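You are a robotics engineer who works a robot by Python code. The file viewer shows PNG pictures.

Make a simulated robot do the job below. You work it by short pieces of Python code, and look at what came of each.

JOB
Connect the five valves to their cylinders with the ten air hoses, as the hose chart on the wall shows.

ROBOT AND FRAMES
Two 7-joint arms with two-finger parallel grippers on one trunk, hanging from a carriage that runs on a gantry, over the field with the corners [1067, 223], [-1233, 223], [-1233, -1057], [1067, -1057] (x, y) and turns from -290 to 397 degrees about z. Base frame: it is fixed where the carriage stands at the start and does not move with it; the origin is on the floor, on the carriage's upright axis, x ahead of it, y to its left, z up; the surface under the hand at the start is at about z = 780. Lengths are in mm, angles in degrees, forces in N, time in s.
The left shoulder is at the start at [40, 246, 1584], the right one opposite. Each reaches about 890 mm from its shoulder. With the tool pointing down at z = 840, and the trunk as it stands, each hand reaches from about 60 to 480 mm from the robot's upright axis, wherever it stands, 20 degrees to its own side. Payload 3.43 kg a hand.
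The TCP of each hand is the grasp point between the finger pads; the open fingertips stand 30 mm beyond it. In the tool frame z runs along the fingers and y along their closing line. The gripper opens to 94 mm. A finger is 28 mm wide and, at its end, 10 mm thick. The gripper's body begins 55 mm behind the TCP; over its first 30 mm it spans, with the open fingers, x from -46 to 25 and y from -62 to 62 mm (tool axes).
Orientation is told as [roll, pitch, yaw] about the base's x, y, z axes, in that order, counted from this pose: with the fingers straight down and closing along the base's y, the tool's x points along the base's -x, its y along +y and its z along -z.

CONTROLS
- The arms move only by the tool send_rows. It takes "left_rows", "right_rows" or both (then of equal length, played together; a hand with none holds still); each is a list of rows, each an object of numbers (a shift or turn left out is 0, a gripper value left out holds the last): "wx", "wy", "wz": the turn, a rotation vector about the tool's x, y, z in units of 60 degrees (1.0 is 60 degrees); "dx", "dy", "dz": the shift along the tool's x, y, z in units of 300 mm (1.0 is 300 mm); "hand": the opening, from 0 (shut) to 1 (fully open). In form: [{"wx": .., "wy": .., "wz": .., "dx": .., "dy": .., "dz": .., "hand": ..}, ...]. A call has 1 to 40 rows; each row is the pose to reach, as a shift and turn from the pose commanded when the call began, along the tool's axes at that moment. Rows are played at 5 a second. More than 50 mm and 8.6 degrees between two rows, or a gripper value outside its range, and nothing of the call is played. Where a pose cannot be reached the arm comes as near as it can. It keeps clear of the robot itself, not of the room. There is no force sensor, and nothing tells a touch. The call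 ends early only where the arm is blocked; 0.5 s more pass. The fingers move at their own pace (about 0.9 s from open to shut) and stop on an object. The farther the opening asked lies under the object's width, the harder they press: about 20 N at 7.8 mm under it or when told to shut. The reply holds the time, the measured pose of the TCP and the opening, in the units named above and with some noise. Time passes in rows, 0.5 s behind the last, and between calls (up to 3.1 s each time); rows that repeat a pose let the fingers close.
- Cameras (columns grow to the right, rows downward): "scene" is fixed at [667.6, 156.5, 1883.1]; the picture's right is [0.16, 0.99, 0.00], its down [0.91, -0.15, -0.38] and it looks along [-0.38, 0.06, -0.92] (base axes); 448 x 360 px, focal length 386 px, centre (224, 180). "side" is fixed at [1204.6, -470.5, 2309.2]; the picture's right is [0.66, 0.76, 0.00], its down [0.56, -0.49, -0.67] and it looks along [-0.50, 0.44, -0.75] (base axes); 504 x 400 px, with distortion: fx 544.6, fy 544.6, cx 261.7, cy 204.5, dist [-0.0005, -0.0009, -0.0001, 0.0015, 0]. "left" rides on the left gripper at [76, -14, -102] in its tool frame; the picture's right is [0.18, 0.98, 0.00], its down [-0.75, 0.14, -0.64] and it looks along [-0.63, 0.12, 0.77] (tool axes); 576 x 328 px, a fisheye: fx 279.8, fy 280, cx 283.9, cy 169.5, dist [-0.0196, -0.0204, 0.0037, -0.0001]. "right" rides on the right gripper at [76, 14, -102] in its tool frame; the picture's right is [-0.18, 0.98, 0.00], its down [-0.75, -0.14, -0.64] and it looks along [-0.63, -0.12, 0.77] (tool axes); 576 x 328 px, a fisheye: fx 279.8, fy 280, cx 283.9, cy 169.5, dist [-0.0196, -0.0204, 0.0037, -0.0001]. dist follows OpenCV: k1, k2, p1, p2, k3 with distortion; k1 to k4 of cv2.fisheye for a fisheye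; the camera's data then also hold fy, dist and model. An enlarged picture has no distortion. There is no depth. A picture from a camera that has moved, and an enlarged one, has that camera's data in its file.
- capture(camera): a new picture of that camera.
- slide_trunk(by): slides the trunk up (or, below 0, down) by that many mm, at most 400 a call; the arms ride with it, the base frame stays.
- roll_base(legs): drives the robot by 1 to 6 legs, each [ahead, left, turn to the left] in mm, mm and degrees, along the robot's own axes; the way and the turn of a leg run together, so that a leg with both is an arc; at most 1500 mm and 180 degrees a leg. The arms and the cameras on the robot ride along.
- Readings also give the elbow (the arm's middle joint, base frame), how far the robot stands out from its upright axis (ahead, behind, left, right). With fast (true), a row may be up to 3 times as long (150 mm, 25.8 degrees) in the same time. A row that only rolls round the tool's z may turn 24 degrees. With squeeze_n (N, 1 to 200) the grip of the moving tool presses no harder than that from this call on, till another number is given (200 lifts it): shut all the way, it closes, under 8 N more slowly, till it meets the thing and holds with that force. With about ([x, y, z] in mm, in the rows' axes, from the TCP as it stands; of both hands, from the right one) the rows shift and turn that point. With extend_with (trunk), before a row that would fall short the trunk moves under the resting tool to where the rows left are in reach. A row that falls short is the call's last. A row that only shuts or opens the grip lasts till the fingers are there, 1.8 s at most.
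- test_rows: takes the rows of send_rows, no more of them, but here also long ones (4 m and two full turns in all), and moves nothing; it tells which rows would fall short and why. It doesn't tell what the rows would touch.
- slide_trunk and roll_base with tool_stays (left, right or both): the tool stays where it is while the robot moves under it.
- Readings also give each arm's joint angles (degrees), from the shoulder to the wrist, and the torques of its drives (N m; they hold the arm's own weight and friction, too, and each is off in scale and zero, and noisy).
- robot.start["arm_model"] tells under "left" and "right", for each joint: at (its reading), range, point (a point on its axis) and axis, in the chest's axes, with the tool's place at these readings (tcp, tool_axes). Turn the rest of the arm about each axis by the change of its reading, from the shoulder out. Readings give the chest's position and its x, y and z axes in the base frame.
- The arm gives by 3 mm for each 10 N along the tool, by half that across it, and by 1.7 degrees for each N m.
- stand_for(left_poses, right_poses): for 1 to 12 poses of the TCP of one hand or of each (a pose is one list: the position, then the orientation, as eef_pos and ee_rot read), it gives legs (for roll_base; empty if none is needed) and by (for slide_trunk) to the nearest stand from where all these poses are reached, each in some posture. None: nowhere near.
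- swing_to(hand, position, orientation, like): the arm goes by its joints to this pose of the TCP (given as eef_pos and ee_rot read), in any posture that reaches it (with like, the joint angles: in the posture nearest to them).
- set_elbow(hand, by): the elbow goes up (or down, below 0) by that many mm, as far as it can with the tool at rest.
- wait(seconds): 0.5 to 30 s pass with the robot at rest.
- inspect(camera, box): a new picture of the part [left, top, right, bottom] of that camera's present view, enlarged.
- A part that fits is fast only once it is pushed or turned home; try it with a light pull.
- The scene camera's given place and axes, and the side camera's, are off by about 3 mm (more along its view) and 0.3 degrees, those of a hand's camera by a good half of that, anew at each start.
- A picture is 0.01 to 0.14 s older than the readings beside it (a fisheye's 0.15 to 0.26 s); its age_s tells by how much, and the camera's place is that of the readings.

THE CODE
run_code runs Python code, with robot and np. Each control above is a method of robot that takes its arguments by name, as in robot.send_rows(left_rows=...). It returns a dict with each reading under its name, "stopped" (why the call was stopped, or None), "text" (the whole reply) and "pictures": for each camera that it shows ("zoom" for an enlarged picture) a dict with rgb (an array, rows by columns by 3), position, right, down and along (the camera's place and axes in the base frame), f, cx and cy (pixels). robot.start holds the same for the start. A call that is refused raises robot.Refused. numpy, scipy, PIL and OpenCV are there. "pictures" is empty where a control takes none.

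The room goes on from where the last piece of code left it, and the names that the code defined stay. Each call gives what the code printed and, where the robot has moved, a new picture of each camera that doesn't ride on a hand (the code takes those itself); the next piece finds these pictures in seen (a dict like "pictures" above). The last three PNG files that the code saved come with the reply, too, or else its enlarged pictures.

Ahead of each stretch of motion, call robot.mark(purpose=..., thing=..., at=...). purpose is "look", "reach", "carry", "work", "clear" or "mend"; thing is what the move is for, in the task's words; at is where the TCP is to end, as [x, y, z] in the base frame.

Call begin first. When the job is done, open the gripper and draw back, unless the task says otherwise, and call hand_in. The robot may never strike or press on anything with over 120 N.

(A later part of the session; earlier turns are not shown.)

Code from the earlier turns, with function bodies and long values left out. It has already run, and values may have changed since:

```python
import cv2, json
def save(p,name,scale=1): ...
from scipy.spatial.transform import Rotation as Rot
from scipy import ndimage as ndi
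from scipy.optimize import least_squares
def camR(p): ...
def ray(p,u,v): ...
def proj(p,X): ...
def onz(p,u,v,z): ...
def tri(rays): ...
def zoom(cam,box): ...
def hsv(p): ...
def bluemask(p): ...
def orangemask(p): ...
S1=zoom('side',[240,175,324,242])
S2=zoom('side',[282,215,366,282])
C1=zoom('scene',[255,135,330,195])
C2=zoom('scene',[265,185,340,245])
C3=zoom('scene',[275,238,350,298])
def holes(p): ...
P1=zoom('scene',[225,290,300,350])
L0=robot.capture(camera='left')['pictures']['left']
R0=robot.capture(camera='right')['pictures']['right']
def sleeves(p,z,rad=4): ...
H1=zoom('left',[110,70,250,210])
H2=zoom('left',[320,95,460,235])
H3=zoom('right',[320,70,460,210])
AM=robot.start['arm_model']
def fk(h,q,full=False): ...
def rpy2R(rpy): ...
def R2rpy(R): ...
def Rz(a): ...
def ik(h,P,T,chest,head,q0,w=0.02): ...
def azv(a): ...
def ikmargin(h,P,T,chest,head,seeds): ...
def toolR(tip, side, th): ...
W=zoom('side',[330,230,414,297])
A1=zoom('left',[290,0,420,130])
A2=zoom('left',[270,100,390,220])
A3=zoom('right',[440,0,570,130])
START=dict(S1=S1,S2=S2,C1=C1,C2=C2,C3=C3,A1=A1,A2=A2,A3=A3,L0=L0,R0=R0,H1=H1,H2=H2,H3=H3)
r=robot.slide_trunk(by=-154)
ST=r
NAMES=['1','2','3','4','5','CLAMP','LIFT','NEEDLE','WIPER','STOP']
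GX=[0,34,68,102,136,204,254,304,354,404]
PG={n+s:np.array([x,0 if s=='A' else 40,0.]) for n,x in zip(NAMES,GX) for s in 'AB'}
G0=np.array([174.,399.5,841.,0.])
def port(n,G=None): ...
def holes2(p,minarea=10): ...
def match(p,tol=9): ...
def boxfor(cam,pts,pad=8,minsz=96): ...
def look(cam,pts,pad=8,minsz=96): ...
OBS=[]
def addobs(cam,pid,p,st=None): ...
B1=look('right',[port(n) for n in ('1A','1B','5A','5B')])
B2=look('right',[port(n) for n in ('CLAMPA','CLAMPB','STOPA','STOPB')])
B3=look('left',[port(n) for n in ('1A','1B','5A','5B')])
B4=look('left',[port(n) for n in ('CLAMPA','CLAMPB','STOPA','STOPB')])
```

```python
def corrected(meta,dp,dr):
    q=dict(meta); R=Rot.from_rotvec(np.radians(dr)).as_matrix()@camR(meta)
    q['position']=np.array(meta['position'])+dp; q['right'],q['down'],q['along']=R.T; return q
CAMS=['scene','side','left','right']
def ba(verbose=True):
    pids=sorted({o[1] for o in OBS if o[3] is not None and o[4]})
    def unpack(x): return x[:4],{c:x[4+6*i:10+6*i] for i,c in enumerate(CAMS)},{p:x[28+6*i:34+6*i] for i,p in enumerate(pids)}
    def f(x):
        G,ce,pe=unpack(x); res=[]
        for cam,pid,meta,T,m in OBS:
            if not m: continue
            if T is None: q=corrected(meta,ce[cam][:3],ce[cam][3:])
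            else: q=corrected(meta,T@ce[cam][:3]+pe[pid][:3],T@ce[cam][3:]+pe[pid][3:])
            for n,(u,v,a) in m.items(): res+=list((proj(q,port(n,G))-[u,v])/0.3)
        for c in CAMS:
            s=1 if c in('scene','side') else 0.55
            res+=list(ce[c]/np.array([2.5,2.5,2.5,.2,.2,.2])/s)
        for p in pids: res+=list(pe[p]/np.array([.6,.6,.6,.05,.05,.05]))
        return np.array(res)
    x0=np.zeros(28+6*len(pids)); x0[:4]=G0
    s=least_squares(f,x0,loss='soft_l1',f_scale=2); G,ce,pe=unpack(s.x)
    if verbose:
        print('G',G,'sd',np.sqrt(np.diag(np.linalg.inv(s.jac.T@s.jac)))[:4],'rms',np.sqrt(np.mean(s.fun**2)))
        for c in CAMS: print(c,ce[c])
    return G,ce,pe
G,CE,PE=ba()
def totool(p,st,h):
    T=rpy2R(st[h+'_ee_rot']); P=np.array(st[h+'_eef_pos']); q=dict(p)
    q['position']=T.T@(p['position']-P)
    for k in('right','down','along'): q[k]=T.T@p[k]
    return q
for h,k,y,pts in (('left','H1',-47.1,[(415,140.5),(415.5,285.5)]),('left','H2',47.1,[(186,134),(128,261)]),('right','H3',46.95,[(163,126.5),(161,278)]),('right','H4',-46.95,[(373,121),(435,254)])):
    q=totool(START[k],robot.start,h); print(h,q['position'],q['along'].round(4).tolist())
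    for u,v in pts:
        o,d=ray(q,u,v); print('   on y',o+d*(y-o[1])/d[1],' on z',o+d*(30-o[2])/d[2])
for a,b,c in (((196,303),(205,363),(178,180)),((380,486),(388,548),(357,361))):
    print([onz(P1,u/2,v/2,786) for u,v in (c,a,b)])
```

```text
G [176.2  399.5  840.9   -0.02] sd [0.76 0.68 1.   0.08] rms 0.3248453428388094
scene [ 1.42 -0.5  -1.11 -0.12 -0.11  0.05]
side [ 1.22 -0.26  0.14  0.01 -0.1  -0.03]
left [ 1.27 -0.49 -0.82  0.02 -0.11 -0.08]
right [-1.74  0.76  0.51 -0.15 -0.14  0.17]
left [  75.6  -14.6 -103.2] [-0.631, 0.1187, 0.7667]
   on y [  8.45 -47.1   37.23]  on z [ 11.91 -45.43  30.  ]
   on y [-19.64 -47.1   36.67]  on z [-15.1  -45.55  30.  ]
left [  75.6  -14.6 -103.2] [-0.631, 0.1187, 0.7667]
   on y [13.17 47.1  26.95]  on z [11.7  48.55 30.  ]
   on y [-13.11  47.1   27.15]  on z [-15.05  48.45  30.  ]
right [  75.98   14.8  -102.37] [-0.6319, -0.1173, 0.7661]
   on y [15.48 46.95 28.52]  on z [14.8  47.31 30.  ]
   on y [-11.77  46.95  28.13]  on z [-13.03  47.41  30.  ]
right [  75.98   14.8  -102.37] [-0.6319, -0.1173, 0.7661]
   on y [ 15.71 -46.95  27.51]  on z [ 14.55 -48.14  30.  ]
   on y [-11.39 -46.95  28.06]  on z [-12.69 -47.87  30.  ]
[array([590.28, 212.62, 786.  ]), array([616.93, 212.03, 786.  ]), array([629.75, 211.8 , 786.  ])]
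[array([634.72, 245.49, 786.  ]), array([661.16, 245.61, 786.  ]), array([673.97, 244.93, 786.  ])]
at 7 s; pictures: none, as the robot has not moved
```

```python
G0=np.array([176.2,399.5,841.5,-0.02])
HS=('left','right'); SG={'left':-1,'right':1}
CMD={'left':[np.array([62.8,109.1,955.6]),rpy2R([-0.05,0,90.3])],'right':[np.array([327.0,256.7,980.2]),rpy2R([0,0,90.3])]}
GRIP={'left':94.,'right':94.}
LOG=[]
def mkrows(h,poses,grips):
    Pc,Rc=CMD[h]; out=[]
    for (P,R),g in zip(poses,grips):
        d=Rc.T@(P-Pc)/300; w=np.degrees(Rot.from_matrix(Rc.T@R).as_rotvec())/60
        row=dict(dx=d[0],dy=d[1],dz=d[2],wx=w[0],wy=w[1],wz=w[2]); row={k:float(v) for k,v in row.items()}
        if g is not None: row['hand']=float(np.clip(g/94.,0,1))
        out.append(row)
    return out
def slerp(Ra,Rb,s): return Ra@Rot.from_rotvec(s*Rot.from_matrix(Ra.T@Rb).as_rotvec()).as_matrix()
def ang(Ra,Rb): return np.degrees(np.linalg.norm(Rot.from_matrix(Ra.T@Rb).as_rotvec()))
def sm(s,a=0,b=1):
    s=np.clip((s-a)/(b-a),0,1); return s*s*(3-2*s)
def sample(fns,vmax=42,wmax=7.6,nmin=2,ramp=2.0):
    # fns: hand -> f(s)->(P,R,grip); common timing, eased at both ends
    ss=np.linspace(0,1,401); ev={h:[f(s) for s in ss] for h,f in fns.items()}
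    dt=np.zeros(400)
    for h,e in ev.items():
        dt=np.maximum(dt,[max(np.linalg.norm(b[0]-a[0])/vmax,ang(a[1],b[1])/wmax) for a,b in zip(e[:-1],e[1:])])
    L=np.r_[0,np.cumsum(dt+1e-9)]; n=max(nmin,int(np.ceil(L[-1]+ramp)))
    tt=np.linspace(0,n,n*20+1); r_=min(ramp,n/2); v=np.minimum(1,np.minimum(tt,n-tt)/max(r_,1e-6)); c=np.r_[0,np.cumsum((v[1:]+v[:-1])/2)]; c=c/c[-1]*L[-1]
    sr=np.interp(c[20::20],L,ss); sr[-1]=1
    return {h:[f(s) for s in sr] for h,f in fns.items()}
def torows(tr): return {h+'_rows':mkrows(h,[(e[0],e[1]) for e in t],[e[2] for e in t]) for h,t in tr.items()}
def play(tr,quiet=False,**kw):
    global ST
    r=robot.send_rows(**torows(tr),**kw); ST=r
    for h,t in tr.items():
        CMD[h]=[t[-1][0].copy(),t[-1][1].copy()]
        gs=[e[2] for e in t if e[2] is not None]
        if gs: GRIP[h]=gs[-1]
    if r['stopped']: print('STOPPED',r['stopped'],'\n',r['text'])
    extra=[l for l in r['text'].split('\n') if l.split(':')[0] not in robot.start]
    if extra: print(extra)
    for h in HS:
        e=np.array(r[h+'_eef_pos'])-CMD[h][0]; er=np.degrees(Rot.from_matrix(rpy2R(r[h+'_ee_rot'])@CMD[h][1].T).as_rotvec())
        LOG.append((h,CMD[h][0].copy(),CMD[h][1].copy(),e,er,r[h+'_width'],r[h+'_joint angles'],r[h+'_joint torques']))
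        if not quiet: print(h,'err',e.round(1),er.round(2),'w',r[h+'_width'],'q',r[h+'_joint angles'])
    return r
def cat(*trs): return {h:sum([t[h] for t in trs],[]) for h in trs[0]}
TH=40.; _c,_s=np.cos(np.radians(TH)),np.sin(np.radians(TH))
tT=np.array([_c,0,_s]); uT=np.array([_s,0,-_c]); AT=np.array([-14,0,30.])+5.5*uT
MT=AT+5*tT; ET=AT+31*tT   # sleeve centre and tip end in the tool frame
def pickpose(h,M,yaw=0,dz=0):
    R=toolR(Rz(yaw)@[SG[h],0,0],[0,0,1],TH); return np.array(M,float)+[0,0,dz]-R@MT,R
def insR(h,toe): return toolR([0,0,-1],azv(-90+SG[h]*toe),TH)
def bez(pts,s):
    pts=[np.array(p,float) for p in pts]
    while len(pts)>1: pts=[a+(b-a)*s for a,b in zip(pts[:-1],pts[1:])]
    return pts[0]
M1={'left':[100.5,342,786],'right':[606.6,341.8,786]}
def reach0(h):
    P0,R0_=CMD[h]; P1_,R1=pickpose(h,M1[h],dz=25)
    return lambda s:(bez([P0,P0*[.5,.5,1]+P1_*[.5,.5,0],P1_+[0,0,80],P1_],s),slerp(R0_,R1,sm(s,0,.9)),94+(26-94)*sm(s,0,.6))
tr0=sample({h:reach0(h) for h in HS}); print(len(tr0['left']))
print(robot.test_rows(**torows(tr0))['text'])
def carryfn(h,Pa,Ra,Eb,Rb,Et,lift=70,over=50):
    Ea=Pa+Ra@Et
    ctrl=[Ea,Ea+[-SG[h]*25,0,lift*1.6],np.array([Eb[0]*.6+Ea[0]*.4,Eb[1]-10,Eb[2]+over*1.6]),Eb+[0,0,over],Eb]
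    def f(s):
        R=slerp(Ra,Rb,sm(s,0.03,0.85)); return bez(ctrl,s)-R@Et,R,None
    return f
tt=sample({h:carryfn(h,*pickpose(h,M1[h]),port(n)+[0,0,8],insR(h,20),ET) for h,n in zip(HS,('1B','LIFTB'))}); print(len(tt['left']))
full=cat({h:tr0[h][1::2] for h in HS},tt); print(len(full['left']))
print(robot.test_rows(**torows(full))['text'])
```

```text
17
left hand would fall short: row 2, 3, 4, 5, 6, 7, 8, 9, 10, 11, 12, 13, 14, 15, 16, 17 (row 2: the arm would meet the robot's body; short by 12.0 mm and 1.0 degrees; another posture of the arm reaches the last pose; with extend_with the robot looks for a place from which the rows are in reach)
right hand would fall short: row 5, 6, 7, 8, 9, 10, 11, 12, 13, 14, 15, 16, 17 (row 5: the arm would meet the robot's body; short by 21.0 mm and 7.0 degrees; another posture of the arm reaches the last pose; with extend_with the robot looks for a place from which the rows are in reach)
18
26
left hand would fall short: row 1, 2, 3, 4, 5, 6, 7, 8, 9, 10, 11, 12, 13, 14, 15, 23 (row 1: the arm would meet the robot's body; short by 11.0 mm and 1.0 degrees; another posture of the arm reaches the last pose; with extend_with the robot looks for a place from which the rows are in reach)
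right hand would fall short: row 3, 4, 5, 6, 7, 8, 9, 10, 11, 12, 13, 14, 15, 16, 17 (row 3: the arm would meet the robot's body; short by 40.0 mm and 14.0 degrees; another posture of the arm reaches the last pose; with extend_with the robot looks for a place from which the rows are in reach)
at 7 s; pictures: scene, side
```

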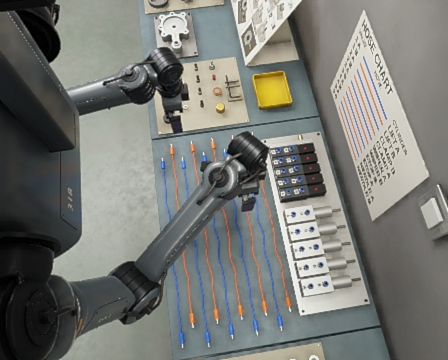

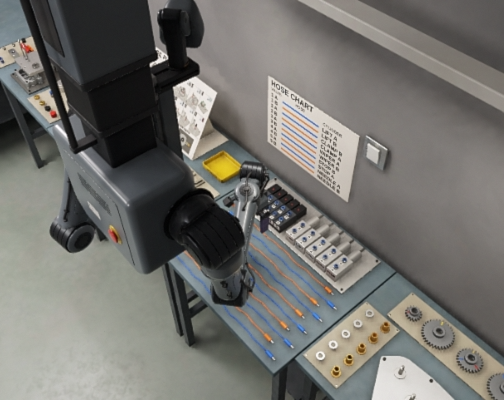

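```python
def tst(h,poses):
    r=robot.test_rows(**{h+'_rows':mkrows(h,poses,[None]*len(poses))}); return r
for h in HS:
    P,R=CMD[h]
    for name,poses in (('yaw+',[(P,Rz(a)@R) for a in range(10,100,10)]),('yaw-',[(P,Rz(-a)@R) for a in range(10,100,10)]),
        ('fwd',[(P+[0,a,0],R) for a in range(20,200,20)]),('out',[(P+[SG[h]*a,0,0],R) for a in range(20,300,30)]),('in',[(P-[SG[h]*a,0,0],R) for a in range(20,200,20)]),('down',[(P-[0,0,a],R) for a in range(20,160,20)])):
        r=tst(h,poses); print(h,name,r['text'])
print(r.keys())
```

```text
left yaw+ every row is in reach
left yaw- every row is in reach
left fwd left hand would fall short: row 2, 3, 4, 5, 6, 7, 8, 9 (row 2: the arm would meet the robot's body; short by 14.0 mm and 0.0 degrees; another posture of the arm reaches the last pose; with extend_with the robot looks for a place from which the rows are in reach)
left out every row is in reach
left in every row is in reach
left down every row is in reach
right yaw+ right hand would fall short: row 4, 5, 6, 7, 8, 9 (row 4: the arm would meet the robot's body; short by 0.0 mm and 10.0 degrees; another posture of the arm reaches the last pose; with extend_with the robot looks for a place from which the rows are in reach)
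right yaw- every row is in reach
right fwd right hand would fall short: row 4, 5, 6, 7, 8, 9 (row 4: the arm would meet the robot's body; short by 10.0 mm and 0.0 degrees; another posture of the arm reaches the last pose; with extend_with the robot looks for a place from which the rows are in reach)
right out right hand would fall short: row 8, 9, 10 (row 8: the arm would meet the robot's body; short by 28.0 mm and 0.0 degrees; another posture of the arm reaches the last pose; with extend_with the robot looks for a place from which the rows are in reach)
right in right hand would fall short: row 3, 4, 5, 6, 7, 8, 9 (row 3: the arm would meet the robot's body; short by 20.0 mm and 0.0 degrees; no clear posture reaches the last pose from here; it does with the tool turned by [0.0, 15.0, 0.0] degrees about the base axes; with extend_with the robot looks for a place from which the rows are in reach)
right down every row is in reach
dict_keys(['stopped', 'text', 'every row is in reach', 'pictures'])
at 7 s; pictures: scene, side
```

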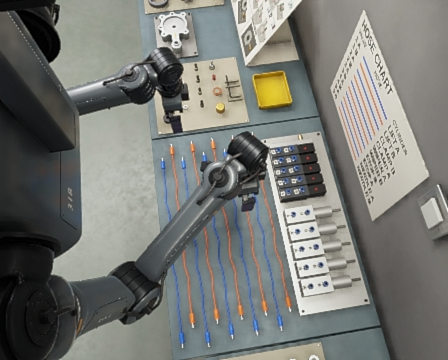

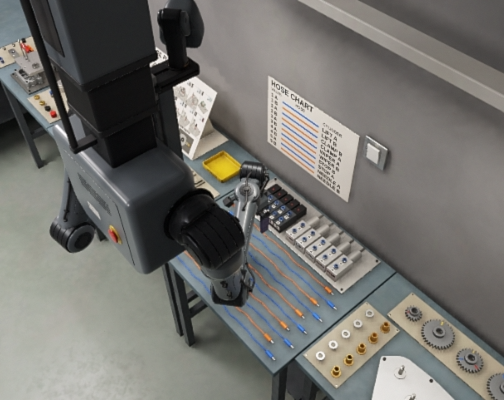

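```python
def dik(h,q,poses,st=None):
    st=st or ST; ch=np.array(st['chest position']); Rc=np.array(st['chest axes']).T
    q=np.array(q,float); out=[]; rg=np.array(AM[h]['range'])
    for P,R in poses:
        Pl=Rc.T@(P-ch); Tl=Rc.T@R
        for it in range(30):
            p,t,pts,axs=fk(h,q,True); e=np.r_[Pl-p,300*Rot.from_matrix(Tl@t.T).as_rotvec()]
            if np.linalg.norm(e)<0.05: break
            J=np.r_[np.cross(axs,p-pts).T,300*axs.T]
            e=e*min(1,20/np.linalg.norm(e))
            q=np.clip(q+np.degrees(J.T@np.linalg.solve(J@J.T+10*np.eye(6),e)),rg[:,0],rg[:,1])
        out.append(q.copy())
    return out
def camdist(h,q):
    p,t,pts,axs=fk(h,q,True); c=p+t@[76,14*SG[h],-102]
    a,b=pts[3],pts[4]; s=np.clip((c-a)@(b-a)/((b-a)@(b-a)),0,1)
    return np.linalg.norm(c-pts[4]).round(), np.linalg.norm(c-a-s*(b-a)).round()
for h in HS:
    P,R=CMD[h]
    for name,poses in (('yaw+',[(P,Rz(a)@R) for a in range(10,100,10)]),('yaw-',[(P,Rz(-a)@R) for a in range(10,100,10)]),
        ('fwd',[(P+[0,a,0],R) for a in range(20,200,20)]),('out',[(P+[SG[h]*a,0,0],R) for a in range(20,300,30)]),('in',[(P-[SG[h]*a,0,0],R) for a in range(20,200,20)]),('path',[e[:2] for e in tr0[h]])):
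        qs=dik(h,ST[h+'_joint angles'],poses); print(h,name)
        for i,q in enumerate(qs):
            if name=='path' or i<5 or name=='out': print('    ',i+1,q.round(0),camdist(h,q)[1])
```

```text
left yaw+
     1 [-31.  -1.   7. 129.  18. -99. -14.] 76.0
     2 [-31.  -0.   6. 129.  20. -99.  -5.] 76.0
     3 [-31.   1.   5. 129.  23. -99.   4.] 78.0
     4 [-31.   2.   4. 129.  26. -99.  12.] 82.0
     5 [-31.   3.   3. 129.  29. -99.  21.] 87.0
left yaw-
     1 [-31.  -4.   9. 130.  12. -99. -32.] 82.0
     2 [-31.  -5.  10. 130.   9. -98. -40.] 86.0
     3 [-31.  -6.  12. 130.   6. -98. -49.] 92.0
     4 [-31.  -7.  13. 130.   4. -98. -58.] 99.0
     5 [-30.  -8.  14. 130.   1. -98. -67.] 106.0
left fwd
     1 [ -28.   -1.    8.  127.   15. -100.  -22.] 76.0
     2 [ -24.   -0.    7.  125.   14. -101.  -20.] 74.0
     3 [ -21.    1.    6.  122.   14. -102.  -20.] 72.0
     4 [ -17.    1.    6.  120.   14. -103.  -19.] 71.0
     5 [ -14.    2.    5.  117.   14. -104.  -18.] 70.0
left out
     1 [-30.  -5.  13. 129.  15. -99. -28.] 79.0
     2 [ -27.   -7.   19.  127.   16. -100.  -35.] 81.0
     3 [ -23.   -8.   25.  125.   16. -101.  -42.] 84.0
     4 [ -20.   -8.   31.  123.   16. -102.  -48.] 87.0
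     5 [ -16.   -7.   36.  120.   17. -103.  -53.] 89.0
     6 [ -13.   -6.   40.  117.   17. -104.  -57.] 92.0
     7 [ -10.   -4.   45.  113.   16. -104.  -61.] 95.0
     8 [  -7.   -2.   48.  109.   16. -104.  -64.] 97.0
     9 [  -4.    1.   51.  105.   16. -104.  -67.] 100.0
     10 [  -1.    4.   54.  100.   15. -104.  -69.] 102.0
left in
     1 [-32.  -0.   4. 130.  14. -98. -17.] 77.0
     2 [-33.   3.  -1. 130.  14. -98. -12.] 77.0
     3 [-33.   5.  -5. 131.  13. -98.  -6.] 78.0
     4 [-32.   8. -10. 130.  13. -98.   0.] 79.0
     5 [-31.  11. -14. 130.  12. -98.   6.] 80.0
left path
     1 [-30.  -2.   7. 129.  15. -99. -22.] 77.0
     2 [ -25.    2.    5.  125.   13. -101.  -19.] 73.0
     3 [ -20.    6.    0.  121.   10. -104.  -17.] 68.0
     4 [ -15.    9.   -3.  117.    7. -106.  -17.] 65.0
     5 [ -11.   11.   -7.  113.    5. -108.  -18.] 63.0
     6 [  -7.   13.  -10.  109.    2. -109.  -19.] 61.0
     7 [  -4.   14.  -13.  105.   -1. -110.  -21.] 61.0
     8 [  -0.   15.  -16.  102.   -4. -110.  -23.] 61.0
     9 [   3.   16.  -19.   98.   -7. -110.  -24.] 62.0
     10 [   6.   17.  -22.   94.   -9. -110.  -26.] 63.0
     11 [   9.   17.  -26.   91.  -12. -110.  -28.] 65.0
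     12 [  12.   18.  -30.   87.  -15. -109.  -29.] 68.0
     13 [  15.   18.  -34.   83.  -18. -107.  -31.] 70.0
     14 [  19.   18.  -38.   78.  -20. -105.  -32.] 74.0
     15 [  23.   17.  -44.   71.  -22. -101.  -33.] 79.0
     16 [ 26.  16. -48.  62. -21. -96. -32.] 85.0
     17 [ 27.  15. -50.  60. -21. -94. -32.] 88.0
right yaw+
     1 [   9.   -7.  -38.   94.   -2. -106.   30.] 86.0
     2 [   8.   -8.  -37.   94.   -6. -106.   23.] 80.0
     3 [   8.   -9.  -35.   94.  -10. -106.   16.] 74.0
     4 [   7.   -9.  -34.   94.  -14. -106.    8.] 70.0
     5 [   7.  -10.  -33.   94.  -18. -106.    1.] 66.0
right yaw-
     1 [  10.   -6.  -41.   94.    7. -106.   45.] 98.0
     2 [  10.   -6.  -43.   94.   11. -106.   53.] 104.0
     3 [  11.   -5.  -44.   94.   15. -106.   60.] 110.0
     4 [  12.   -5.  -46.   94.   19. -106.   67.] 117.0
     5 [  12.   -4.  -47.   93.   23. -106.   75.] 123.0
right fwd
     1 [  11.   -8.  -38.   91.    2. -105.   36.] 91.0
     2 [  14.  -10.  -36.   87.    2. -104.   35.] 91.0
     3 [  16.  -11.  -34.   83.    2. -103.   34.] 91.0
     4 [  19.  -12.  -32.   79.    1. -102.   33.] 92.0
     5 [  22.  -13.  -30.   75.    1. -100.   32.] 93.0
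right out
     1 [   8.   -5.  -38.   97.    2. -106.   36.] 90.0
     2 [   5.   -3.  -35.  100.    1. -107.   33.] 87.0
     3 [   3.   -2.  -31.  104.    1. -107.   30.] 84.0
     4 [   1.   -0.  -27.  106.    1. -107.   27.] 81.0
     5 [  -1.    0.  -23.  109.    0. -108.   23.] 78.0
     6 [  -3.    1.  -19.  110.   -0. -108.   19.] 74.0
     7 [  -4.    1.  -14.  112.   -0. -108.   14.] 71.0
     8 [  -5.    1.   -9.  113.   -1. -108.   10.] 68.0
     9 [  -6.    0.   -4.  114.   -1. -108.    5.] 66.0
     10 [  -6.   -0.    1.  114.   -1. -108.    0.] 64.0
right in
     1 [  11.   -8.  -42.   91.    3. -105.   39.] 94.0
     2 [  12.  -10.  -43.   88.    3. -104.   41.] 96.0
     3 [  13.  -12.  -44.   85.    4. -103.   42.] 98.0
     4 [  15.  -14.  -46.   82.    4. -102.   43.] 100.0
     5 [  16.  -17.  -47.   78.    5. -101.   44.] 102.0
right path
     1 [   9.   -6.  -39.   95.    2. -106.   37.] 90.0
     2 [   8.   -5.  -35.   96.    0. -107.   32.] 85.0
     3 [   9.   -5.  -30.   95.   -3. -109.   25.] 77.0
     4 [  10.   -4.  -28.   93.   -6. -111.   18.] 69.0
     5 [  11.   -3.  -26.   91.   -9. -112.   13.] 63.0
     6 [  12.   -2.  -25.   89.  -11. -114.    8.] 58.0
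     7 [  13.   -1.  -25.   87.  -14. -114.    4.] 54.0
     8 [  15.   -0.  -25.   85.  -17. -115.   -0.] 52.0
     9 [  16.    1.  -26.   83.  -20. -115.   -4.] 51.0
     10 [  17.    3.  -27.   80.  -23. -114.   -8.] 52.0
     11 [  18.    4.  -29.   78.  -26. -114.  -11.] 54.0
     12 [  20.    6.  -31.   75.  -29. -112.  -14.] 56.0
     13 [  21.    7.  -33.   73.  -32. -111.  -16.] 60.0
     14 [  23.    9.  -37.   70.  -34. -108.  -18.] 64.0
     15 [  26.   11.  -42.   64.  -37. -103.  -19.] 71.0
     16 [ 28.  11. -47.  57. -35. -97. -19.] 79.0
     17 [ 29.  11. -49.  55. -35. -95. -18.] 82.0
at 7 s; pictures: none, as the robot has not moved
```

```python
def swivel_scan(h,P,R,chest,q0,j2s):
    Rc=Rz(90.3); Pl=Rc.T@(P-chest); Tl=Rc.T@R; rg=np.array(AM[h]['range']); out=[]
    q=np.array(q0,float)
    for j3 in j2s:
        def f(q):
            p,t=fk(h,q); return np.r_[p-Pl,300*Rot.from_matrix(t@Tl.T).as_rotvec(),(q[2]-j3)]
        s=least_squares(f,np.clip(q,rg[:,0]+.1,rg[:,1]-.1),bounds=(rg[:,0],rg[:,1]),max_nfev=40); q=s.x
        out.append((q.copy(),np.linalg.norm(s.fun[:6])))
    return out
for chest in ([371,-133,1430],[371,-133,1480],[371,-220,1400]):
  chest=np.array(chest,float); print('CHEST',chest)
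  for x,y in ((650,44),(606,78),(606,210),(606,342)):
    P,R=pickpose('right',[x,y,786]); print(' pick',x,y)
    for q,e in swivel_scan('right',P,R,chest,[10,10,-20,80,-50,-100,0],(-20,-40,-55,-70,-85,-100)):
        print('     ',q.round(0),round(e,1),camdist('right',q)[1])
```

```text
CHEST [ 371. -133. 1430.]
 pick 650 44
      [ -13.   18.  -30.   89.  -84. -114.   31.] 4.7 62.0
      [ -10.   25.  -40.   92.  -69. -108.   25.] 0.0 69.0
      [  -6.   33.  -55.   97.  -34. -103.    3.] 0.0 71.0
      [   0.   38.  -70.   99.   -1. -102.  -19.] 0.0 73.0
      [   8.   38.  -85.   98.   29. -102.  -38.] 0.0 79.0
      [  16.   35. -100.   94.   58. -106.  -57.] 0.0 82.0
 pick 606 78
      [  -7.   13.  -33.   84.  -80. -115.   28.] 4.8 60.0
      [  -5.   17.  -40.   86.  -68. -111.   22.] 0.0 62.0
      [  -1.   26.  -55.   92.  -34. -106.   -0.] 0.0 66.0
      [   4.   30.  -70.   94.   -0. -105.  -22.] 0.0 69.0
      [  11.   30.  -85.   93.   31. -106.  -42.] 0.0 76.0
      [  19.   27. -100.   88.   61. -110.  -61.] 0.0 78.0
 pick 606 210
      [  13.    8.  -33.   64.  -84. -110.   27.] 8.1 66.0
      [  15.   11.  -40.   65.  -77. -105.   24.] 0.0 73.0
      [  12.   21.  -55.   79.  -18. -101.  -23.] 0.0 75.0
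      [  16.   22.  -70.   78.   28. -101.  -57.] 0.0 94.0
      [  22.   15.  -85.   64.   78. -105.  -97.] 0.0 112.0
      [  25.   14.  -91.   63.   84. -109.  -99.] 6.2 106.0
 pick 606 342
      [ 30.  10. -51.  50. -31. -91. -20.] 9.6 88.0
      [ 30.   9. -53.  49. -29. -90. -22.] 3.8 89.0
      [ 28.  10. -55.  51.  -6. -91. -41.] 0.0 96.0
      [ 27.   6. -59.  48.  32. -90. -73.] 3.3 120.0
      [ 27.   6. -60.  48.  33. -90. -74.] 7.4 121.0
      [ 27.   6. -62.  49.  35. -91. -76.] 11.8 121.0
CHEST [ 371. -133. 1480.]
 pick 650 44
      [  -2.   20.  -45.   77.  -84. -104.   42.] 17.2 81.0
      [   1.   21.  -51.   75.  -84. -101.   46.] 8.9 89.0
      [  4.  23. -57.  74. -82. -97.  49.] 1.9 97.0
      [  9.  23. -65.  72. -84. -91.  55.] 5.8 107.0
      [ 16.  23. -79.  71. -84. -81.  63.] 14.2 124.0
      [  32.   19. -107.   71.  -84.  -60.   80.] 14.6 154.0
 pick 606 78
      [   2.   13.  -44.   70.  -84. -107.   41.] 15.6 77.0
      [   5.   14.  -50.   68.  -84. -103.   44.] 7.3 85.0
      [  8.  15. -55.  67. -82. -99.  46.] 0.3 92.0
      [ 12.  15. -63.  64. -84. -93.  52.] 7.6 103.0
      [ 19.  15. -76.  61. -84. -82.  60.] 16.8 120.0
      [  36.   10. -111.   63.  -84.  -52.   80.] 15.5 160.0
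 pick 606 210
      [ 18.  15. -54.  62. -47. -93.   4.] 13.1 86.0
      [ 18.  15. -57.  62. -43. -92.   2.] 6.1 87.0
      [ 18.  15. -58.  61. -41. -91.   1.] 1.2 88.0
      [ 29.  10. -70.  48. -71. -79.  35.] 0.0 115.0
      [ 36.   8. -85.  44. -77. -66.  47.] 0.0 135.0
      [  41.    5. -100.   43.  -78.  -52.   56.] 0.0 151.0
 pick 606 342
      [ 36. -15. -30.   2.  46. -52. -93.] 13.6 164.0
      [ 37. -14. -43.   2.  31. -61. -76.] 3.0 149.0
      [ 38. -12. -53.   2.  11. -65. -55.] 4.7 134.0
      [ 42.  -9. -69.   5. -29. -63. -15.] 1.1 124.0
      [ 44. -10. -78.   2. -40. -57.  -2.] 8.8 132.0
      [ 45. -11. -89.   2. -51. -48.  11.] 17.4 143.0
CHEST [ 371. -220. 1400.]
 pick 650 44
      [  -6.   15.  -24.   89.  -78. -115.   16.] 1.6 56.0
      [  -3.   26.  -40.   95.  -45. -107.   -4.] 0.0 64.0
      [   1.   33.  -55.   98.  -11. -105.  -25.] 0.0 70.0
      [   8.   36.  -70.   98.   18. -105.  -43.] 0.0 79.0
      [  17.   35.  -85.   95.   46. -107.  -60.] 0.0 85.0
      [  25.   32. -100.   91.   70. -112.  -74.] 0.0 83.0
 pick 606 78
      [   1.   12.  -29.   83.  -72. -115.   12.] 3.7 55.0
      [   2.   18.  -40.   88.  -49. -110.   -1.] 0.0 59.0
      [   6.   25.  -55.   92.  -15. -107.  -23.] 0.0 67.0
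      [  13.   28.  -70.   91.   17. -107.  -44.] 0.0 77.0
      [  20.   27.  -85.   88.   46. -110.  -63.] 0.0 84.0
      [  28.   24.  -98.   83.   70. -115.  -77.] 0.7 82.0
 pick 606 210
      [  26.    6.  -34.   53.  -84. -106.   23.] 11.3 71.0
      [  26.    9.  -41.   56.  -69. -101.   12.] 0.5 76.0
      [ 34.   7. -52.  45. -84. -90.  32.] 5.0 96.0
      [ 40.   6. -66.  40. -84. -77.  37.] 11.8 115.0
      [ 47.   4. -84.  38. -84. -60.  44.] 15.4 137.0
      [  54.    3. -107.   43.  -84.  -39.   56.] 10.2 159.0
 pick 606 342
      [ 46. -15. -34.   2.  41. -63. -94.] 13.6 158.0
      [ 47. -13. -43.   2.  24. -69. -76.] 3.2 142.0
      [ 50. -10. -55.   2. -13. -70. -40.] 0.5 121.0
      [ 52.  -9. -62.   3. -31. -67. -22.] 6.6 119.0
      [ 53.  -9. -70.   2. -43. -62. -10.] 14.9 125.0
      [ 55. -10. -83.   2. -56. -51.   6.] 25.9 139.0
at 7 s; pictures: none, as the robot has not moved
```

```python
def Rx(a): return Rot.from_euler('x',a,degrees=True).as_matrix()
def Ry(a): return Rot.from_euler('y',a,degrees=True).as_matrix()
def report(tr,q0=None):
    out={}
    for h,t in tr.items():
        qs=np.array(dik(h,ST[h+'_joint angles'] if q0 is None else q0[h],[e[:2] for e in t])); cd=[camdist(h,q)[1] for q in qs]
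        print(' ',h,len(t),'min cam',min(cd),'at',int(np.argmin(cd))+1,'min j2',qs[:,1].min().round(),'j4min',qs[:,3].min().round(),'|j5|',abs(qs[:,4]).max().round(),'end',qs[-1].round(0)); out[h]=qs[-1]
    return out
def reach0(h,b):
    P0,R0_=CMD[h]; P1_,R1=pickpose(h,M1[h],dz=25)
    return lambda s:(bez([P0,P0*[.5,.5,.6]+P1_*[.5,.5,.4]+[0,0,20],P1_+[0,0,70],P1_],s),Rx(b*np.sin(np.pi*s))@slerp(R0_,R1,sm(s,0.05,1)),94+(26-94)*sm(s,0,.6))
for b in (15,22):
    tr0=sample({h:reach0(h,b) for h in HS}); q1=report(tr0)
    print(robot.test_rows(**torows(tr0))['text'])
    report(tt,q1)
    full=cat({h:tr0[h][-1::-2][::-1] for h in HS},tt); print(robot.test_rows(**torows(full))['text'])
```

```text
left 17 min cam 79.0 at 11 min j2 -3.0 j4min 60.0 |j5| 18.0 end [ 27.  15. -50.  60. -18. -94. -35.]
  right 17 min cam 73.0 at 12 min j2 -5.0 j4min 55.0 |j5| 35.0 end [ 29.  11. -49.  55. -35. -95. -18.]
every row is in reach
  left 18 min cam 84.0 at 3 min j2 -21.0 j4min 56.0 |j5| 30.0 end [  4. -20.  30.  83. -28. -41. -32.]
  right 18 min cam 75.0 at 3 min j2 3.0 j4min 50.0 |j5| 37.0 end [  2.   3. -22.  81.  -0. -32.   4.]
every row is in reach
  left 18 min cam 81.0 at 1 min j2 -5.0 j4min 60.0 |j5| 15.0 end [ 26.  15. -51.  60. -14. -94. -38.]
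  right 18 min cam 77.0 at 14 min j2 -5.0 j4min 54.0 |j5| 36.0 end [ 30.  11. -49.  54. -36. -95. -17.]
every row is in reach
  left 18 min cam 86.0 at 3 min j2 -23.0 j4min 56.0 |j5| 29.0 end [  5. -22.  32.  83. -28. -42. -34.]
  right 18 min cam 75.0 at 3 min j2 3.0 j4min 50.0 |j5| 38.0 end [  2.   3. -23.  81.  -0. -32.   5.]
every row is in reach
at 7 s; pictures: scene, side
```

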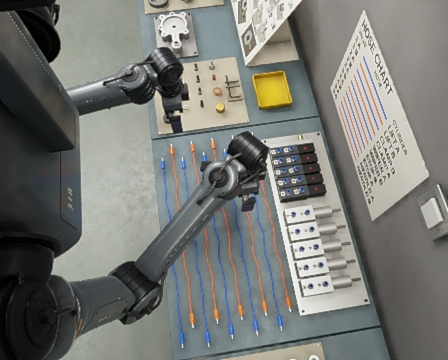

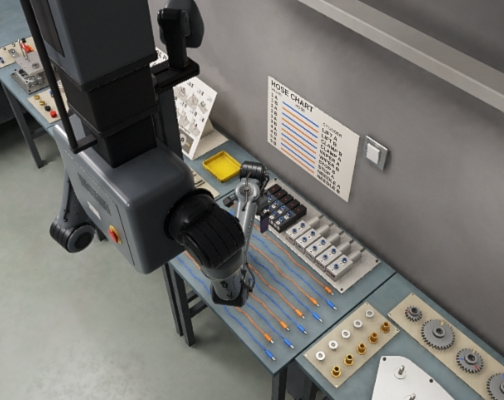

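```python
tr0=sample({h:reach0(h,20) for h in HS}); q1=report(tr0)
robot.mark(purpose='reach',thing='orange hose, both ends',at=[float(v) for v in pickpose('left',M1['left'])[0]])
r=play(tr0); print(r['chest position'])
Z={h:look(h,[M1[h],CMD[h][0]+CMD[h][1]@[14,0,30],CMD[h][0]+CMD[h][1]@[-14,0,30]],pad=15,minsz=110) for h in HS}
save(np.hstack([Z[h]['rgb'] for h in HS]),'a.png',1.3)
F={h:robot.capture(camera=h)['pictures'][h] for h in HS}
save(np.hstack([F[h]['rgb'] for h in HS]),'b.png',1.3)
```

```text
left 18 min cam 80.0 at 1 min j2 -4.0 j4min 60.0 |j5| 15.0 end [ 26.  15. -51.  60. -15. -94. -37.]
  right 18 min cam 76.0 at 14 min j2 -5.0 j4min 54.0 |j5| 36.0 end [ 29.  11. -49.  54. -36. -95. -17.]
["left joints allow a turn about the tool's z of: [230.0, -310.0]", "right joints allow a turn about the tool's z of: [300.0, -210.0]"]
left err [ 1.7 -0.6 -0.2] [-0.15 -0.1   0.13] w 26.6 q [26.4, 15.2, -50.3, 60.3, -16.4, -94.2, -35.9]
right err [ 0.8 -1.4 -0.8] [ 0.15 -0.2  -0.07] w 25.7 q [29.4, 10.7, -49.4, 54.5, -35.0, -94.5, -17.6]
[370.8, -133.4, 1429.7]
at 11 s; pictures: scene, side, a.png, b.png
```

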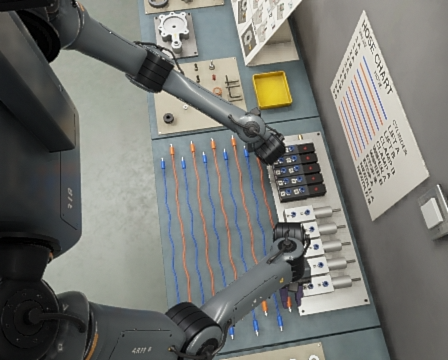

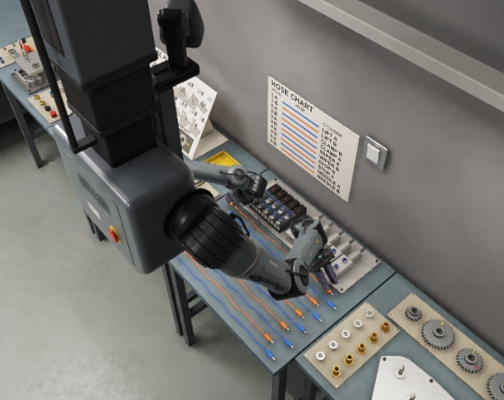

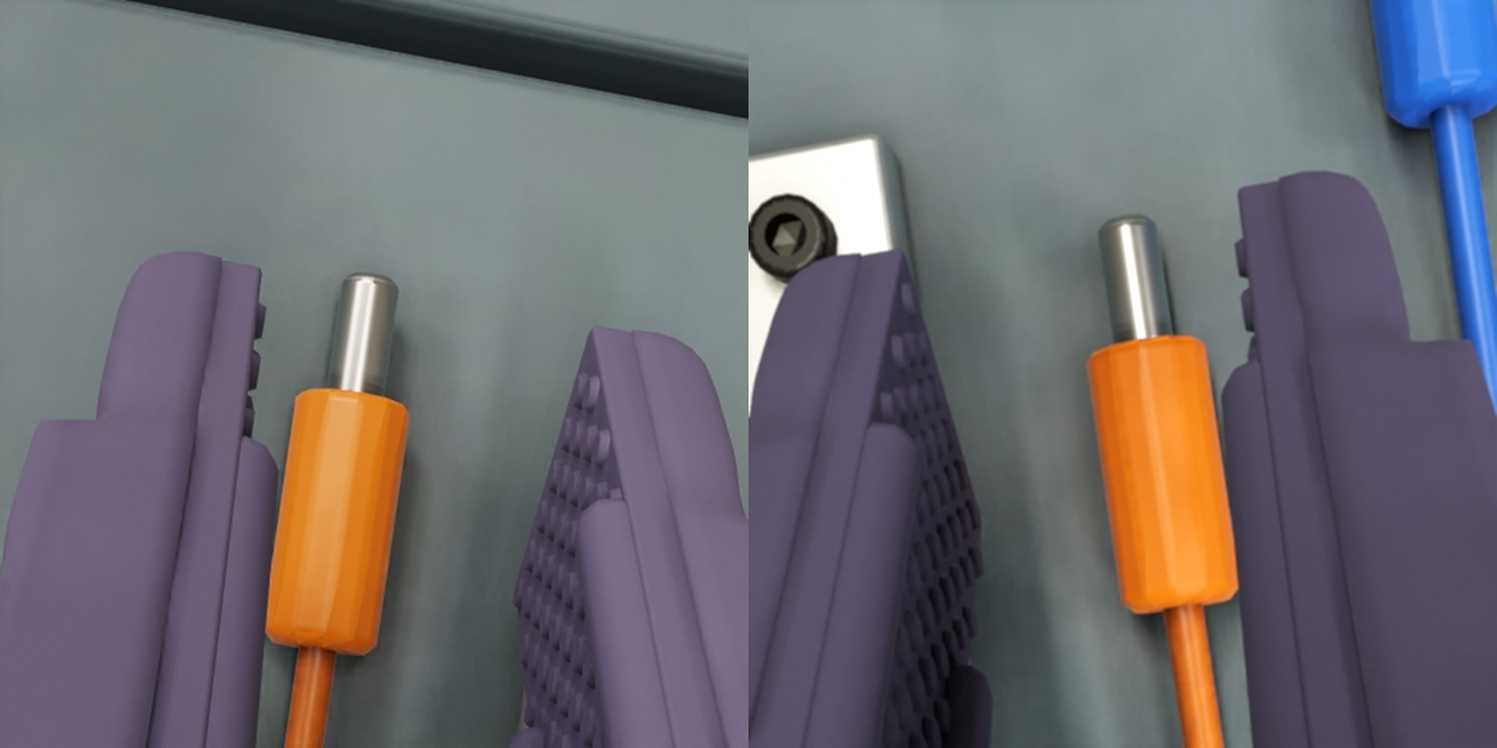

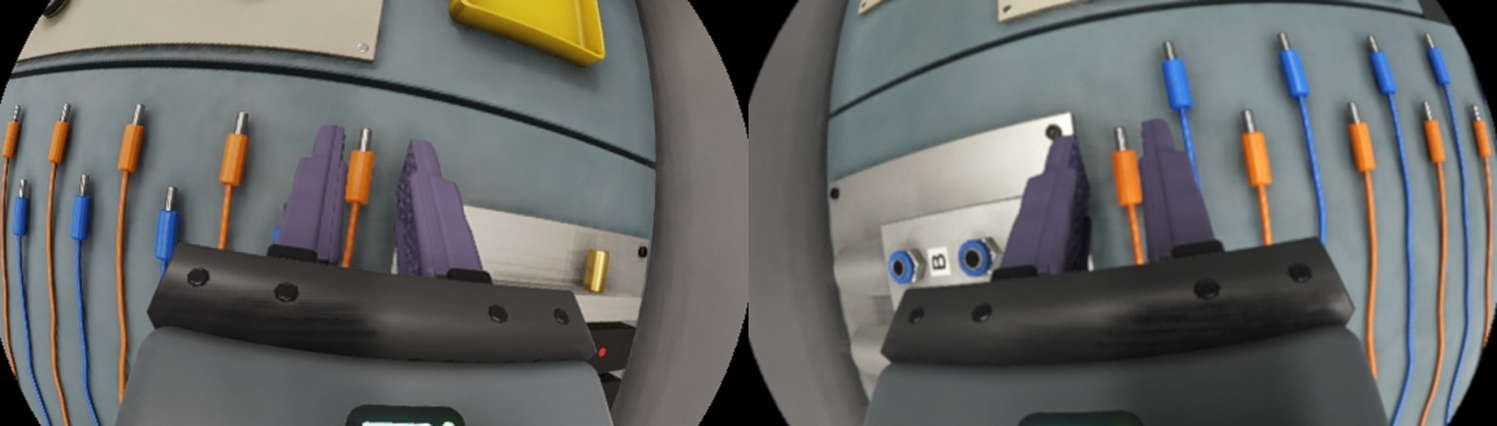

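```python
CAMP={'left':np.array([77.2,-15.9,-103.3]),'right':np.array([74.8,15.1,-101.0])}
def _axes(h):
    a=np.array([-0.6315,-SG[h]*0.118,0.7663]); a/=np.linalg.norm(a); r=np.array([a[1],-a[0],0]); r/=np.linalg.norm(r); r=r*np.sign(r[1]); return np.array([r,np.cross(a,r),a]).T
CAMR={h:_axes(h) for h in HS}
print(CAMR['left'].T.round(3).tolist())
def place(p,h,P=None,R=None):
    P=np.zeros(3) if P is None else P; R=np.eye(3) if R is None else R
    q=dict(p); q['position']=P+R@CAMP[h]; q['right'],q['down'],q['along']=(R@CAMR[h]).T; return q
def sleevepx(p,col,near,rad=None,dist=180):
    m=ndi.binary_fill_holes(orangemask(p) if col=='o' else bluemask(p)); rad=rad or int(3.3*p['f']/dist)
    k=cv2.getStructuringElement(cv2.MORPH_ELLIPSE,(2*rad+1,2*rad+1)); mo=cv2.morphologyEx(m.astype(np.uint8),cv2.MORPH_OPEN,k)
    lab,n=ndi.label(mo); cs=[np.array(ndi.center_of_mass(lab==i))[::-1] for i in range(1,n+1)]
    i=int(np.argmin([np.linalg.norm(c-near) for c in cs])); return lab==i+1,cs[i]
def sleevepos(q,col,M):
    depth=(np.array(M)-q['position'])@q['along']
    m,c=sleevepx(q,col,proj(q,M),dist=depth); ys,xs=np.nonzero(m)
    Rm=camR(q); D=np.c_[(xs-q['cx'])/q['f'],(ys-q['cy'])/q['f'],np.ones(len(xs))]@Rm.T
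    s=(M[2]-q['position'][2])/D[:,2]; Wp=q['position']+D*s[:,None]; w=np.abs(s)**3
    c=(Wp*w[:,None]).sum(0)/w.sum(); C=np.cov(Wp[:,:2].T,aweights=w); ev,v=np.linalg.eigh(C); a=v[:,1]*np.sign(v[0,1])
    return c,np.degrees(np.arctan2(a[1],a[0])),np.sqrt(12*ev[::-1])
for h in HS:
    P,R=CMD[h][0],rpy2R(ST[h+'_ee_rot']); out=[]
    for k in range(4):
        M=np.array(M1[h])-[0,66*k,0]; p=look(h,[M],minsz=96); q=place(p,h,P,R)
        c,a,d=sleevepos(q,'o',M); print(h,k,c,round(a,1),d); out.append(c)
    out=np.array(out); pitch=-np.polyfit(range(4),out[:,1],1)[0]; Hc=q['position'][2]-786
    print(h,'pitch',pitch,'axis z in commanded frame',q['position'][2]-Hc*66/pitch)
    qt=place(Z[h],h); w=ST[h+'_width']/2
    pts={'left':[(261,267),(594,326),(515,603)],'right':[(906-749,250),(1239-749,189),(981-749,525)]}[h]
    for u,v in pts:
        o,d=ray(qt,u/1.3,v/1.3); print('   finger corner',o+d*(30-o[2])/d[2],w)
p=look('right',[port('STOPA'),port('STOPB')]); m=addobs('right','r2',p,ST); q=place(p,'right',CMD['right'][0],rpy2R(ST['right_ee_rot']))
for n,(u,v,a) in m.items(): print(n,onz(q,u,v,841.5),port(n))
```

```text
[[0.184, 0.983, 0.0], [-0.753, 0.141, -0.642], [-0.632, 0.118, 0.766]]
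left 0 [ 99.18 339.74 786.  ] -0.2 [25.86 11.42]
left 1 [ 99.22 274.85 786.  ] 0.1 [25.85 11.63]
left 2 [ 99.2  209.75 786.  ] 0.0 [25.88 13.19]
left 3 [ 99.34 144.   786.  ] 0.3 [26.15 14.06]
left pitch 65.23039354937148 axis z in commanded frame 783.8728818672149
   finger corner [ 13.47 -13.77  30.  ] 13.3
   finger corner [13.35 13.87 30.  ] 13.3
   finger corner [-15.12  13.97  30.  ] 13.3
right 0 [607.28 340.21 786.  ] 0.4 [26.39 11.61]
right 1 [607.48 274.55 786.  ] -0.0 [26.43 11.82]
right 2 [607.68 208.68 786.  ] -0.9 [26.47 13.23]
right 3 [607.77 142.71 786.  ] -1.1 [27.15 14.68]
right pitch 65.83789979216418 axis z in commanded frame 785.56454303521
   finger corner [ 14.2  -13.16  30.  ] 12.85
   finger corner [14.42 13.54 30.  ] 12.85
   finger corner [-12.71 -13.44  30.  ] 12.85
STOPA [579.77 398.03 841.5 ] [580.2  399.36 841.5 ]
STOPB [579.63 437.99 841.5 ] [580.21 439.36 841.5 ]
at 11 s; pictures: 090_zoom.png, 092_zoom.png, 094_zoom.png
```

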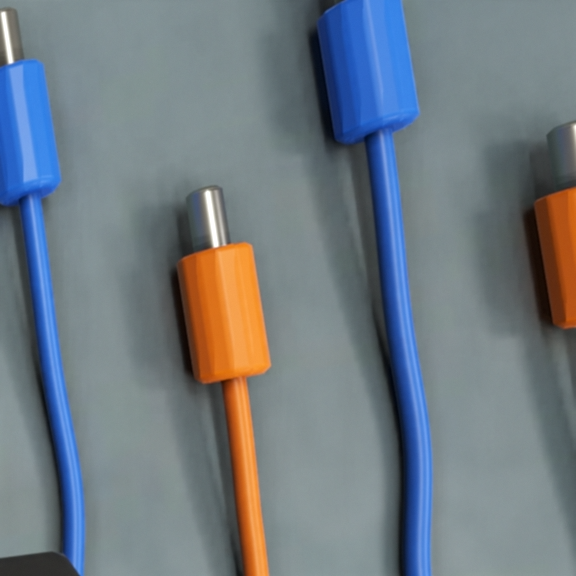

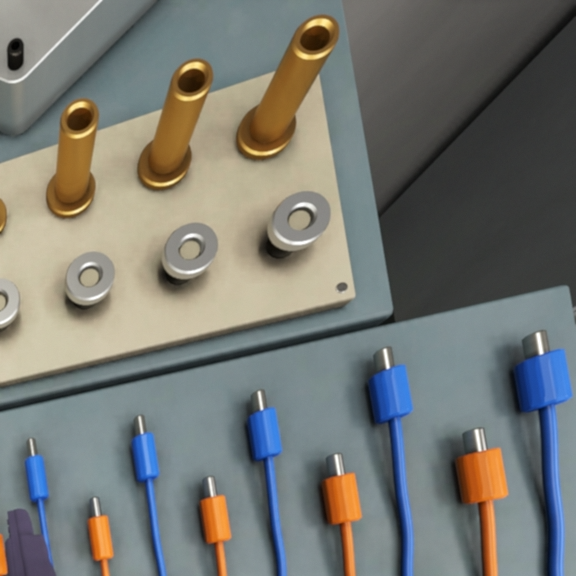

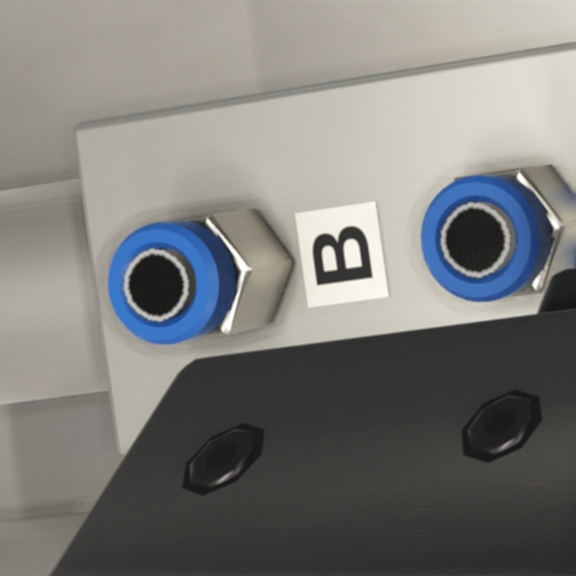

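```python
def line(h,P1,R1=None,g0=None,g1=None):
    P0,R0_=CMD[h]; R1=R0_ if R1 is None else R1
    return lambda s:(P0+(P1-P0)*s,slerp(R0_,R1,s),None if g1 is None else g0+(g1-g0)*s)
def descend(h,P1,R1):
    P0,R0_=CMD[h]
    return lambda s:(np.r_[P0[:2]+(P1-P0)[:2]*sm(s,0,.6),P0[2]+(P1-P0)[2]*s],slerp(R0_,R1,sm(s,0,.6)),None)
def hold(tr,n,g=None): return {h:[(t[-1][0],t[-1][1],g)]*n for h,t in tr.items()}
M1={'left':[99.0,339.8,786],'right':[607.1,340.2,786]}
tr=sample({h:descend(h,*pickpose(h,M1[h])) for h in HS},vmax=14)
tr=cat(tr,hold(tr,1),hold(tr,1,0))
r=play(tr); print(r['clock'],[r[h+'_joint torques'] for h in HS])
def tipbox(h):
    p=robot.capture(camera=h)['pictures'][h]; c=proj(place(p,h),ET-4*tT); return [int(c[0]-48),int(c[1]-48),int(c[0]-48)+96,int(c[1]-48)+96]
TB={h:tipbox(h) for h in HS}
REF={h:zoom(h,TB[h]) for h in HS}
save(np.hstack([REF[h]['rgb'] for h in HS]),'a.png',1.3)
save(look('side',[M1['right']],minsz=60),'b.png',1.5); save(look('scene',[M1['left']],minsz=60),'c.png',1.5)
```

```text
["left joints allow a turn about the tool's z of: [230.0, -300.0]", "right joints allow a turn about the tool's z of: [290.0, -200.0]"]
left err [-0.2  0.9  0.6] [ 0.23  0.2  -0.19] w 10.5 q [27.7, 13.7, -53.4, 54.0, -15.1, -89.6, -35.0]
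right err [-0.4 -0.3 -0.7] [ 0.23 -0.   -0.11] w 10.8 q [31.2, 9.1, -53.9, 47.7, -32.0, -89.2, -17.5]
12.7 [[14.81, -1.67, 4.23, 6.31, 0.21, -0.27, -0.04], [17.1, -1.36, 3.4, 5.23, 0.39, -0.58, 0.02]]
at 13 s; pictures: scene, side, a.png, b.png, c.png
```

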